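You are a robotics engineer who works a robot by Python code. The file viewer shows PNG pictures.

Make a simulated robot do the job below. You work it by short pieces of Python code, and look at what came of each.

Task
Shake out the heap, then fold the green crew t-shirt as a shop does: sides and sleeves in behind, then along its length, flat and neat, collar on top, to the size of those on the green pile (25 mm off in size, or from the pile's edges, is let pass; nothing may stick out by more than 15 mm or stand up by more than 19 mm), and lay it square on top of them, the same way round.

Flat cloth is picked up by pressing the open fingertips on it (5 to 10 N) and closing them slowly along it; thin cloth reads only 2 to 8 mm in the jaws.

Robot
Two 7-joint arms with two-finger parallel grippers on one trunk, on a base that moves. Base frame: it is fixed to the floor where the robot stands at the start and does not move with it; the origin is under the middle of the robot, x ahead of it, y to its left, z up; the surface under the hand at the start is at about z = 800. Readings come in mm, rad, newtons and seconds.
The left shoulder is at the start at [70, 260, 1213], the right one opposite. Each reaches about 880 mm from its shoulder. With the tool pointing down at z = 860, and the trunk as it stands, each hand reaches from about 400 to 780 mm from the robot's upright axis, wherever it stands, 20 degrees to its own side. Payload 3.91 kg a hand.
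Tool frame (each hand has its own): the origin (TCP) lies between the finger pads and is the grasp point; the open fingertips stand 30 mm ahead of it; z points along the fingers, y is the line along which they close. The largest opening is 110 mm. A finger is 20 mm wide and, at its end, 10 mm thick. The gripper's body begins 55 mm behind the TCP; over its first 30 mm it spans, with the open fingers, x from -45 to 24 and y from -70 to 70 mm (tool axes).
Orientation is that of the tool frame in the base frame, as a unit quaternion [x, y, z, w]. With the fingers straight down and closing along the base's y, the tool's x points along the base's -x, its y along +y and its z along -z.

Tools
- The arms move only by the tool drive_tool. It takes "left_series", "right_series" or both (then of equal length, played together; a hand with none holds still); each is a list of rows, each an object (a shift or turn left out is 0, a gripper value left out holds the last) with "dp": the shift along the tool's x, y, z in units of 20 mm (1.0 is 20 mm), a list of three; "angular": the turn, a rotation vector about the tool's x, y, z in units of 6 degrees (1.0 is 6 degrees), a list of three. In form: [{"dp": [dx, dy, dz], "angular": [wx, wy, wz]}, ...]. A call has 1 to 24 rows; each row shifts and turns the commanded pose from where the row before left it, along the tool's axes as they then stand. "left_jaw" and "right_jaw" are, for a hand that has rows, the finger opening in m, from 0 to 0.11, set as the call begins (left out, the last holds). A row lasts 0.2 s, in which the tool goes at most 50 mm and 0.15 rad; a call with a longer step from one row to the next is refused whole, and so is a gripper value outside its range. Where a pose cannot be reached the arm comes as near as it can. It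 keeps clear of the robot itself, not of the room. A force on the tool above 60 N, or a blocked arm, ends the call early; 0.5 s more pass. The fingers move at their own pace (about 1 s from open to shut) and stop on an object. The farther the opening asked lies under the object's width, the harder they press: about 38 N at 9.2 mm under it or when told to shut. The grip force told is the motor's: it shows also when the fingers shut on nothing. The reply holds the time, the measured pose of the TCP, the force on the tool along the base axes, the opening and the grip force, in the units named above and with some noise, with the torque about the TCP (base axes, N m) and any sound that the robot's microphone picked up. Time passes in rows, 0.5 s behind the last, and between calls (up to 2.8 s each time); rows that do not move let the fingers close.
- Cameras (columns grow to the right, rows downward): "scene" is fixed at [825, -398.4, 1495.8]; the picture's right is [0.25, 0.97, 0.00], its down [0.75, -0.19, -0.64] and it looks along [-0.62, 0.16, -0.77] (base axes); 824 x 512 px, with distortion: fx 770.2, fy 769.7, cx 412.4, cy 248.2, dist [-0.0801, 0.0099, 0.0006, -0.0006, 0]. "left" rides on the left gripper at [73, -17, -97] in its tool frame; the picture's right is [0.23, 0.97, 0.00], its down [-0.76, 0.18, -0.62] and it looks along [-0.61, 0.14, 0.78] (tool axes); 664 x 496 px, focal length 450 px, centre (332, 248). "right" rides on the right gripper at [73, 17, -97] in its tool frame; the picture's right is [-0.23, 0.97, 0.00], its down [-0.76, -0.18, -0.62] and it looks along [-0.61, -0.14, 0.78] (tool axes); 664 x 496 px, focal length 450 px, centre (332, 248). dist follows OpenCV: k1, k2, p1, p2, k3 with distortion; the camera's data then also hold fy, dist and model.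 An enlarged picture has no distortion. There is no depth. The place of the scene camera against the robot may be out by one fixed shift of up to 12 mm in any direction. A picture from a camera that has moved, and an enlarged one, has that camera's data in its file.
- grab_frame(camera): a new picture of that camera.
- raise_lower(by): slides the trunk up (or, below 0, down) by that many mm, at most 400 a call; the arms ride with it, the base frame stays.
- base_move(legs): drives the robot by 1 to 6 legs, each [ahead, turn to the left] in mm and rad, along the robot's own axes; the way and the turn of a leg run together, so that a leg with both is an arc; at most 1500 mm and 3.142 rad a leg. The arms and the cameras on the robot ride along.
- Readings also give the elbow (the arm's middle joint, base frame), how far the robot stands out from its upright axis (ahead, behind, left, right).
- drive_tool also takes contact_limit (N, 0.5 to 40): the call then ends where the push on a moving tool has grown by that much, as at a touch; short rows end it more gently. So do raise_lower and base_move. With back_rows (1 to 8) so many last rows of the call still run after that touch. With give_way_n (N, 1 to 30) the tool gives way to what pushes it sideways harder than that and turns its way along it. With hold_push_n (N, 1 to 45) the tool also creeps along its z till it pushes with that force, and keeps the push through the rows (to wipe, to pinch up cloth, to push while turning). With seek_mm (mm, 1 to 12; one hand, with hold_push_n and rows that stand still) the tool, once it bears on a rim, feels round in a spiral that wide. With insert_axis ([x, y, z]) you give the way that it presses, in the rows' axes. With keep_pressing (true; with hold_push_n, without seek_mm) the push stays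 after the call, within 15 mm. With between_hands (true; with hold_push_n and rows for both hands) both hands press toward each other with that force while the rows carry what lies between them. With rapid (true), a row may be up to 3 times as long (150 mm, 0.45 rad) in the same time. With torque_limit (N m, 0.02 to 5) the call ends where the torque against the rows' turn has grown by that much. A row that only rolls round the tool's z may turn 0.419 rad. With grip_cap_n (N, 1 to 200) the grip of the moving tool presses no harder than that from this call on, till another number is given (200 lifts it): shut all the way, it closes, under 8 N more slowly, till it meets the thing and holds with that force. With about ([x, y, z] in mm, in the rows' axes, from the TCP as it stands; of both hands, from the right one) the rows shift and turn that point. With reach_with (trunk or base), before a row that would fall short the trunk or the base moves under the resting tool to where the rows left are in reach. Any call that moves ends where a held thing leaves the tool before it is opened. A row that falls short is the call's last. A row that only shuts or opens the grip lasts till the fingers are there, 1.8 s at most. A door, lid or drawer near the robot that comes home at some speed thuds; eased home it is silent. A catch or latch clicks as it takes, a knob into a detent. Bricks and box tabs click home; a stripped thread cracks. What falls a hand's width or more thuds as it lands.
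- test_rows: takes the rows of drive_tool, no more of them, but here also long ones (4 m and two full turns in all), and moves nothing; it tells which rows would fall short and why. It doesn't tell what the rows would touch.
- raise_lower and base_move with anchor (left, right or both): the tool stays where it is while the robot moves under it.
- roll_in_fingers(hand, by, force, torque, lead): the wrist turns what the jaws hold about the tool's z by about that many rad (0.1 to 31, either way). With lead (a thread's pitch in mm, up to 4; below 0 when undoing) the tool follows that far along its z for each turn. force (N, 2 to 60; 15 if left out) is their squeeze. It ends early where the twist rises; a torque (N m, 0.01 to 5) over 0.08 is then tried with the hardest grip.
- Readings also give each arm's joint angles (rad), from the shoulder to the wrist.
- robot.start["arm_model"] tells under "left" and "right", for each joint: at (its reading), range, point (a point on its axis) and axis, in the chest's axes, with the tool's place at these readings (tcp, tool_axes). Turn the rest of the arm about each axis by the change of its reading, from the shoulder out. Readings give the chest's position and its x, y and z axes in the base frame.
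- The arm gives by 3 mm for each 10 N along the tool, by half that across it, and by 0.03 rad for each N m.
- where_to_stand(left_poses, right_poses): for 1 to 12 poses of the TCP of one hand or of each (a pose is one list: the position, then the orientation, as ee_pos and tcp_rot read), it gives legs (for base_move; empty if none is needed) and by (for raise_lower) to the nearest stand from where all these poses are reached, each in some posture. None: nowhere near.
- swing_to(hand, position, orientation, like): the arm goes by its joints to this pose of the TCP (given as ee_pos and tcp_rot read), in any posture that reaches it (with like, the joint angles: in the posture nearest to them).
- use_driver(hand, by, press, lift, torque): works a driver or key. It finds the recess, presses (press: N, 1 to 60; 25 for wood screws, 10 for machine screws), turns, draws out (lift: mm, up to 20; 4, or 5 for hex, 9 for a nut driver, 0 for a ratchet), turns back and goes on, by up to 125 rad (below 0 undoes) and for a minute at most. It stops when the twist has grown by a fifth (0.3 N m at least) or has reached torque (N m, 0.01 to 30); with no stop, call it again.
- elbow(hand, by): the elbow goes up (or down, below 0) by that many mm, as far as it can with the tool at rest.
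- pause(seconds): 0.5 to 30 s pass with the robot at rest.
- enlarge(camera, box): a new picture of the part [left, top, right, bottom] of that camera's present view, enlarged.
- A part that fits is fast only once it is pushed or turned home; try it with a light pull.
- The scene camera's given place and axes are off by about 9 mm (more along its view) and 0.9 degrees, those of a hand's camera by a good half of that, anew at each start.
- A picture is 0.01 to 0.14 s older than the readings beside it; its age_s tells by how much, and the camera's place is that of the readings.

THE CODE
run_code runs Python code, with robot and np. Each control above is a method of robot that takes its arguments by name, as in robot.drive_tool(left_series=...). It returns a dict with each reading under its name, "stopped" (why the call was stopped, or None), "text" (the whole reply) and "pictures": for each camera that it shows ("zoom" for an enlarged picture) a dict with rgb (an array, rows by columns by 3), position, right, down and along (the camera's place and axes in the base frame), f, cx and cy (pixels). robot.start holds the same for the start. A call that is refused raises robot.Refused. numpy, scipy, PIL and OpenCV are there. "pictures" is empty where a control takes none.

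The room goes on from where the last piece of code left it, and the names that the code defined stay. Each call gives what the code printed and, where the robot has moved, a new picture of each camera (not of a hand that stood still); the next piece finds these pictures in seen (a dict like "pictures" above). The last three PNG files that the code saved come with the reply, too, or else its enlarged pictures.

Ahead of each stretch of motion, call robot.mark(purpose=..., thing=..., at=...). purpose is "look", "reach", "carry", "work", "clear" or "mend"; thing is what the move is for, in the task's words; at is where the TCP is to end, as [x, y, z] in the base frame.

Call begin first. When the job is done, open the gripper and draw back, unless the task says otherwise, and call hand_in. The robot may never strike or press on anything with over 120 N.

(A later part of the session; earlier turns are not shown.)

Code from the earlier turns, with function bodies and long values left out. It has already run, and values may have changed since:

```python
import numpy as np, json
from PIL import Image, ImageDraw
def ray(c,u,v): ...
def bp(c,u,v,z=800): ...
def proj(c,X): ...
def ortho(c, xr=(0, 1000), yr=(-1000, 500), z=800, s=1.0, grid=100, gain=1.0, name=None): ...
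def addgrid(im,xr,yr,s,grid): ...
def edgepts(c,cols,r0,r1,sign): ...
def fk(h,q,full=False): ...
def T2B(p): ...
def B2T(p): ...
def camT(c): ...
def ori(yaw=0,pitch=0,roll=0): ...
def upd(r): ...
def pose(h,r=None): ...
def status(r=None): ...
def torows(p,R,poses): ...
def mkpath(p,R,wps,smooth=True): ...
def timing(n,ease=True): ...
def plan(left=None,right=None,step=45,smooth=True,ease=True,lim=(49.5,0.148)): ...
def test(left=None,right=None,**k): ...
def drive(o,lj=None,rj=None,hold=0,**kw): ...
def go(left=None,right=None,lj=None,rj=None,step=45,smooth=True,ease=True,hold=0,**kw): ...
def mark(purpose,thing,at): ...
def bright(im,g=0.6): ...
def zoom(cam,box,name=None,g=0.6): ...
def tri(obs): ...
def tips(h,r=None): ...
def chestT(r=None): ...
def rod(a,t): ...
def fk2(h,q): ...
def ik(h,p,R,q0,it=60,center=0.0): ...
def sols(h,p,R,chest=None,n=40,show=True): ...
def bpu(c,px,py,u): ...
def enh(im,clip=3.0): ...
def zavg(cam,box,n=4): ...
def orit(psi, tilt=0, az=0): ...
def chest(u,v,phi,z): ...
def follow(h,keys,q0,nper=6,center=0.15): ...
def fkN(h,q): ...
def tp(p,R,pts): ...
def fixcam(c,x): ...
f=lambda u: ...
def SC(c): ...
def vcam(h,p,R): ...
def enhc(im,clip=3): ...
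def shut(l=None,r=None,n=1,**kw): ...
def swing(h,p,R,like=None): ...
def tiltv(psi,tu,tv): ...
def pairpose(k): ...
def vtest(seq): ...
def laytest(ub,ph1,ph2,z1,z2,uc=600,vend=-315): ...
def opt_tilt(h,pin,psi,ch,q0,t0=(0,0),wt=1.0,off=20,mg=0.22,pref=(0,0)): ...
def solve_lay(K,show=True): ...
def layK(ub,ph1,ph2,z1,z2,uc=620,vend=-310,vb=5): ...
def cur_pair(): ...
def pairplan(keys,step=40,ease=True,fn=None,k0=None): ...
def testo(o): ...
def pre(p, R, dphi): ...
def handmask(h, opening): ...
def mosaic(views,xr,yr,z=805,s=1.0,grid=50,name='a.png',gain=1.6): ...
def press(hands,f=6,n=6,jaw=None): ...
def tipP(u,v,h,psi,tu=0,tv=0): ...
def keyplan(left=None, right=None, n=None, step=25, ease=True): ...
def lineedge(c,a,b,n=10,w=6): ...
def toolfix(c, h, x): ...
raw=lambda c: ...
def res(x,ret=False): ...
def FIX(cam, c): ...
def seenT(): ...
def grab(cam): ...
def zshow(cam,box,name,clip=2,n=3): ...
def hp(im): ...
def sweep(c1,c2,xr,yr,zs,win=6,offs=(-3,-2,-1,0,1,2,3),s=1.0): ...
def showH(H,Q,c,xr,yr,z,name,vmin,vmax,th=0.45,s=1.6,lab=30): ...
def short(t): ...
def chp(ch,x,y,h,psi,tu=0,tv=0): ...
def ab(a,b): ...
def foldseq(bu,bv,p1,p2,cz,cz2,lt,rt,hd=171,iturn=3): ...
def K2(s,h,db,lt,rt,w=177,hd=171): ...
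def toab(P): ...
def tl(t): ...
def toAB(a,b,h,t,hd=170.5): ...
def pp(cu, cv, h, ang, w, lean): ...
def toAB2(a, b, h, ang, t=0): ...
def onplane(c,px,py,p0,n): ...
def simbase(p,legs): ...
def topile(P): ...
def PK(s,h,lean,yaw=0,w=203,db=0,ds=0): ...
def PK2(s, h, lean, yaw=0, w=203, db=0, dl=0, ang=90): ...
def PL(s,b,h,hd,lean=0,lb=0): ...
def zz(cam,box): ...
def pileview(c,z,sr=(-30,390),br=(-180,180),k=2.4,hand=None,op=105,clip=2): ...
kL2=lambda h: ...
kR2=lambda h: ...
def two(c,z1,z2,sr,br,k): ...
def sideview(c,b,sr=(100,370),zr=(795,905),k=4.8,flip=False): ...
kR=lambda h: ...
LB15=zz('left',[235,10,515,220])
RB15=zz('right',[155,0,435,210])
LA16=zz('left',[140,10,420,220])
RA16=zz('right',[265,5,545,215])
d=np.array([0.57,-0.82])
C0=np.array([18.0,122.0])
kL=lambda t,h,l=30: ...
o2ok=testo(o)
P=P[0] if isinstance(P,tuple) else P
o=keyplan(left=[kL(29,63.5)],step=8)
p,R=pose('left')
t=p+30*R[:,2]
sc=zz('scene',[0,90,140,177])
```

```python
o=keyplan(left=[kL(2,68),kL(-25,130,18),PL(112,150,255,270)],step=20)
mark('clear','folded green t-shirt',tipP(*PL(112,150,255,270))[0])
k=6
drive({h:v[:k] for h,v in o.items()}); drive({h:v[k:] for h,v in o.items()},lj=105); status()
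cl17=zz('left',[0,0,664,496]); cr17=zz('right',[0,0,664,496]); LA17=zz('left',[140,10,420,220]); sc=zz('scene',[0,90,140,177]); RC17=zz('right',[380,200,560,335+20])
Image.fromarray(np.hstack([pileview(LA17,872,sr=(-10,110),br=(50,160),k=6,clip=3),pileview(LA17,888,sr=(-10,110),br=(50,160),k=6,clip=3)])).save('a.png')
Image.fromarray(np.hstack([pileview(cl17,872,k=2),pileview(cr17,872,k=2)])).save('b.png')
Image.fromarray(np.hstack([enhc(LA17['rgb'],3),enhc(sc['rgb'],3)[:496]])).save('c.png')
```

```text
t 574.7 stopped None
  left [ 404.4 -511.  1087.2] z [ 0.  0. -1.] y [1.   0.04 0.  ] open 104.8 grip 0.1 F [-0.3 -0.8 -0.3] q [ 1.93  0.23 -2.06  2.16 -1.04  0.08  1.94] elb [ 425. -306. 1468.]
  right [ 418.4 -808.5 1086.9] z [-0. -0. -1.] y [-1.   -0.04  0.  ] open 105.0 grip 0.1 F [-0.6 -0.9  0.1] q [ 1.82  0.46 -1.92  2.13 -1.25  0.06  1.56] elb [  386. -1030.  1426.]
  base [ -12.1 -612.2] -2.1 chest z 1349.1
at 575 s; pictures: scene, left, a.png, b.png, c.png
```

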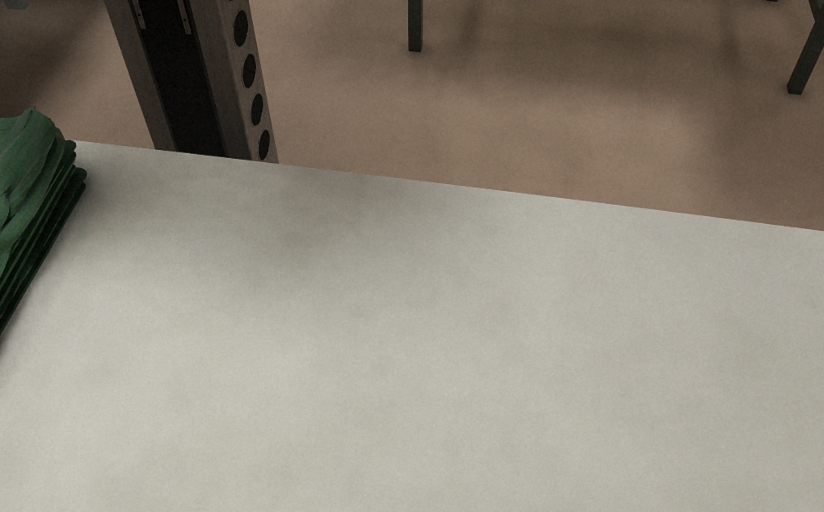

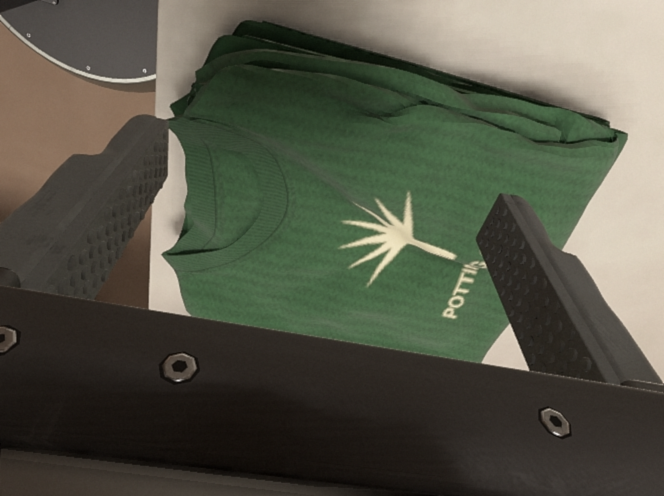

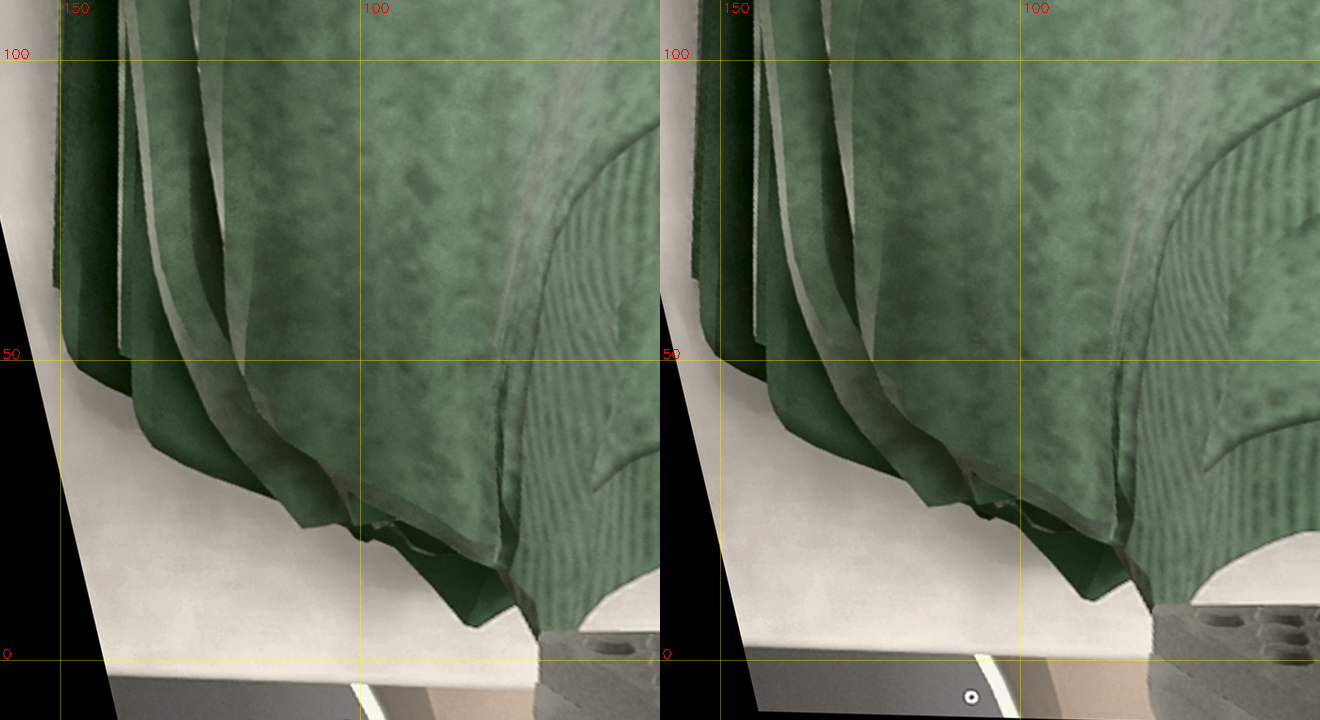

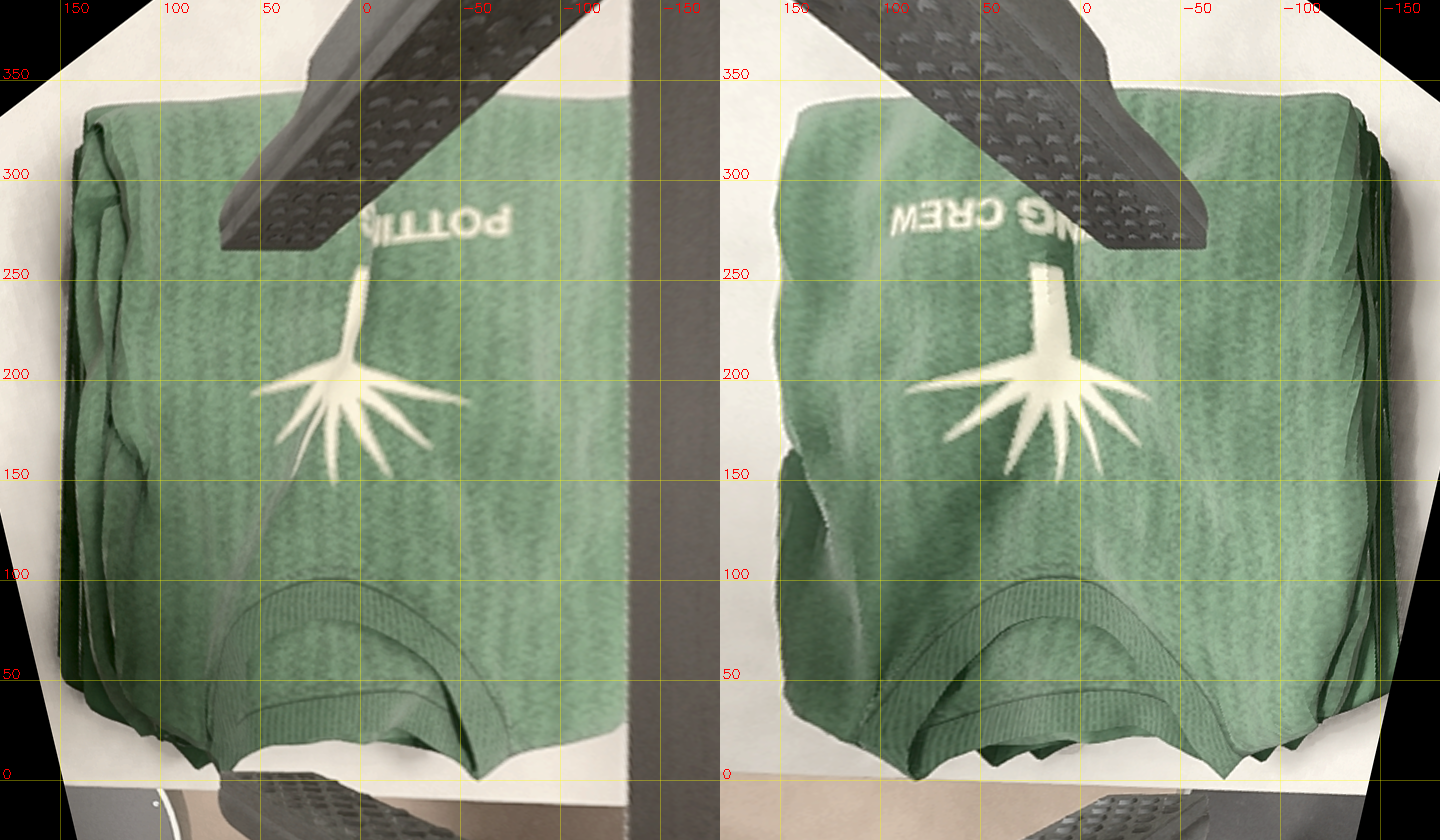

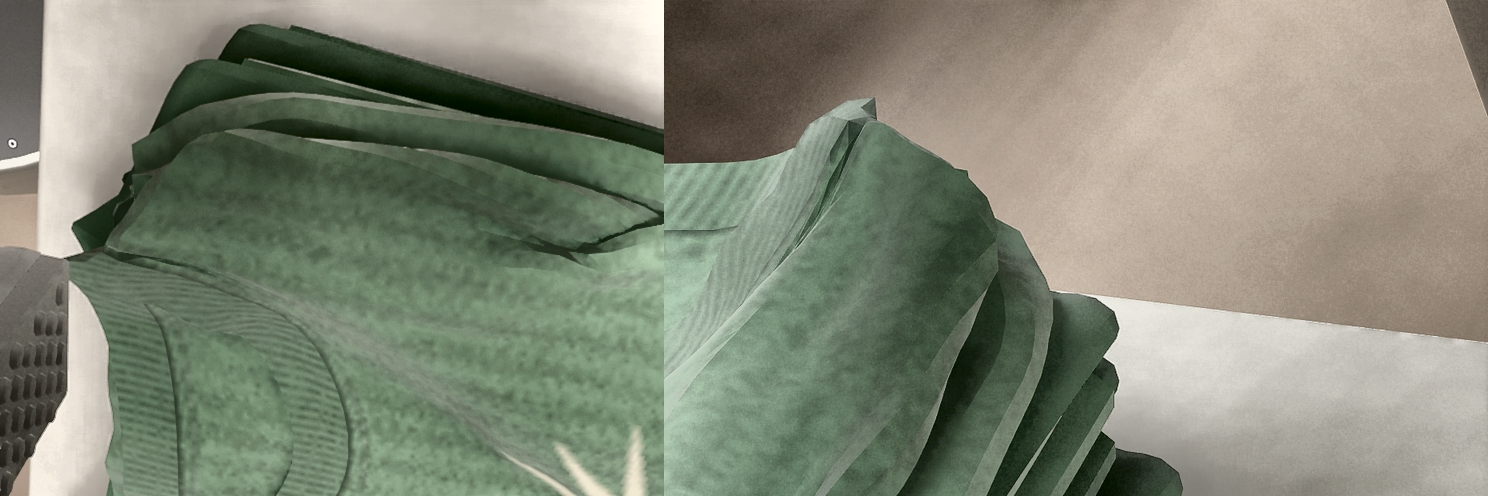

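```python
for a,b in [((211,120),(110,250)),((303,171),(160,168)),((331,222),(205,135))]:
    P=tri([(sc,*a),(LA17,*b)]); P=P[0] if isinstance(P,tuple) else P; print(topile(P),round(P[2]-857))
ur=(300,420); vr=(-640,-520); zs_=np.arange(860,915,1.0)
H,Q=sweep(LA17,RC17,ur,vr,zs_,win=4); showH(H-56,Q,LA17,ur,vr,888,'a.png',801,871,th=0.3,s=5,lab=10)
H2,Q2=sweep(LA17,sc,ur,vr,zs_,win=4,offs=range(-8,9,2)); showH(H2-56,Q2,sc,ur,vr,888,'b.png',801,871,th=0.3,s=5,lab=10)
```

```text
[22. 84.] 34
[ 35. 111.] 34
[ 46. 121.] 31
offset 0 score 0.63 parallax 1.51
offset -4 score 0.45 parallax 0.99
at 575 s; pictures: a.png, b.png
```

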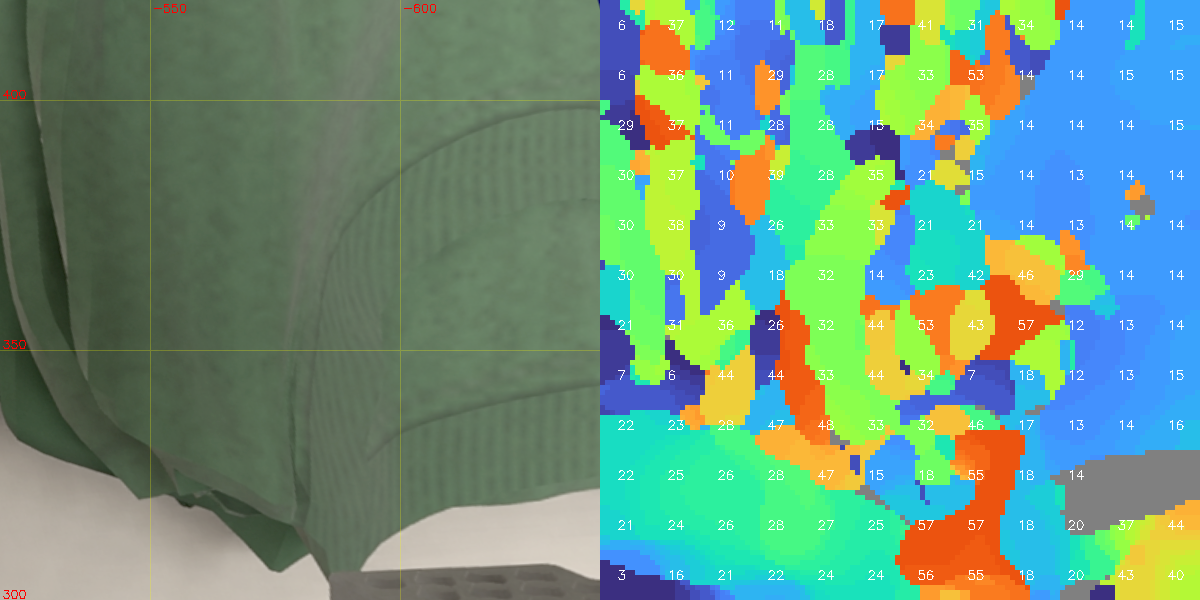

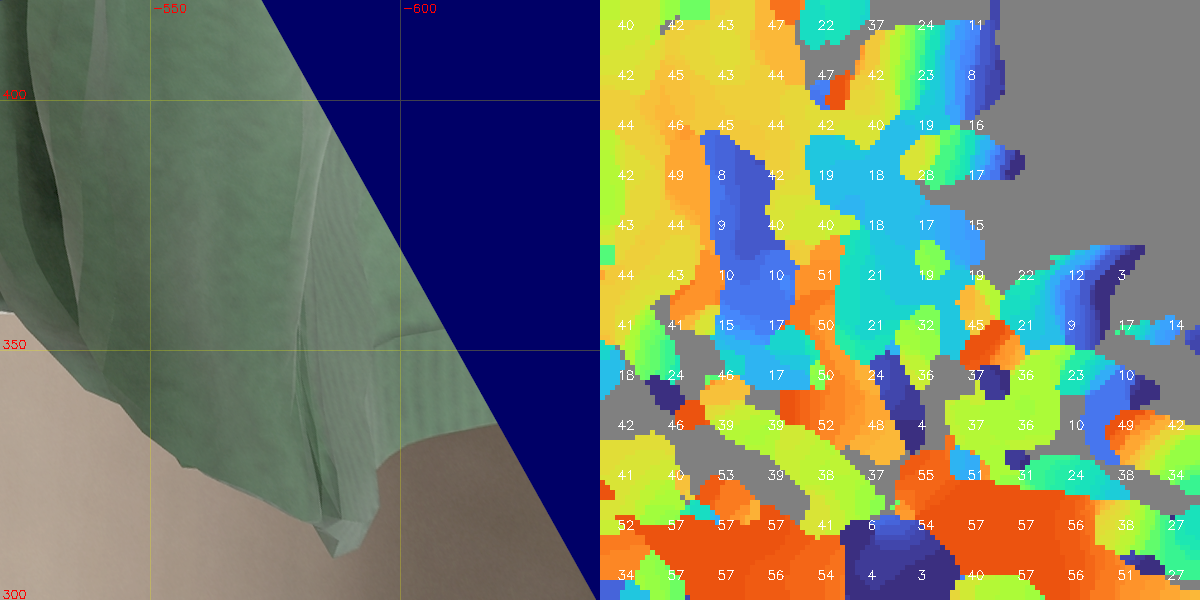

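Request:
hand_in()

```text
Handed in.
```

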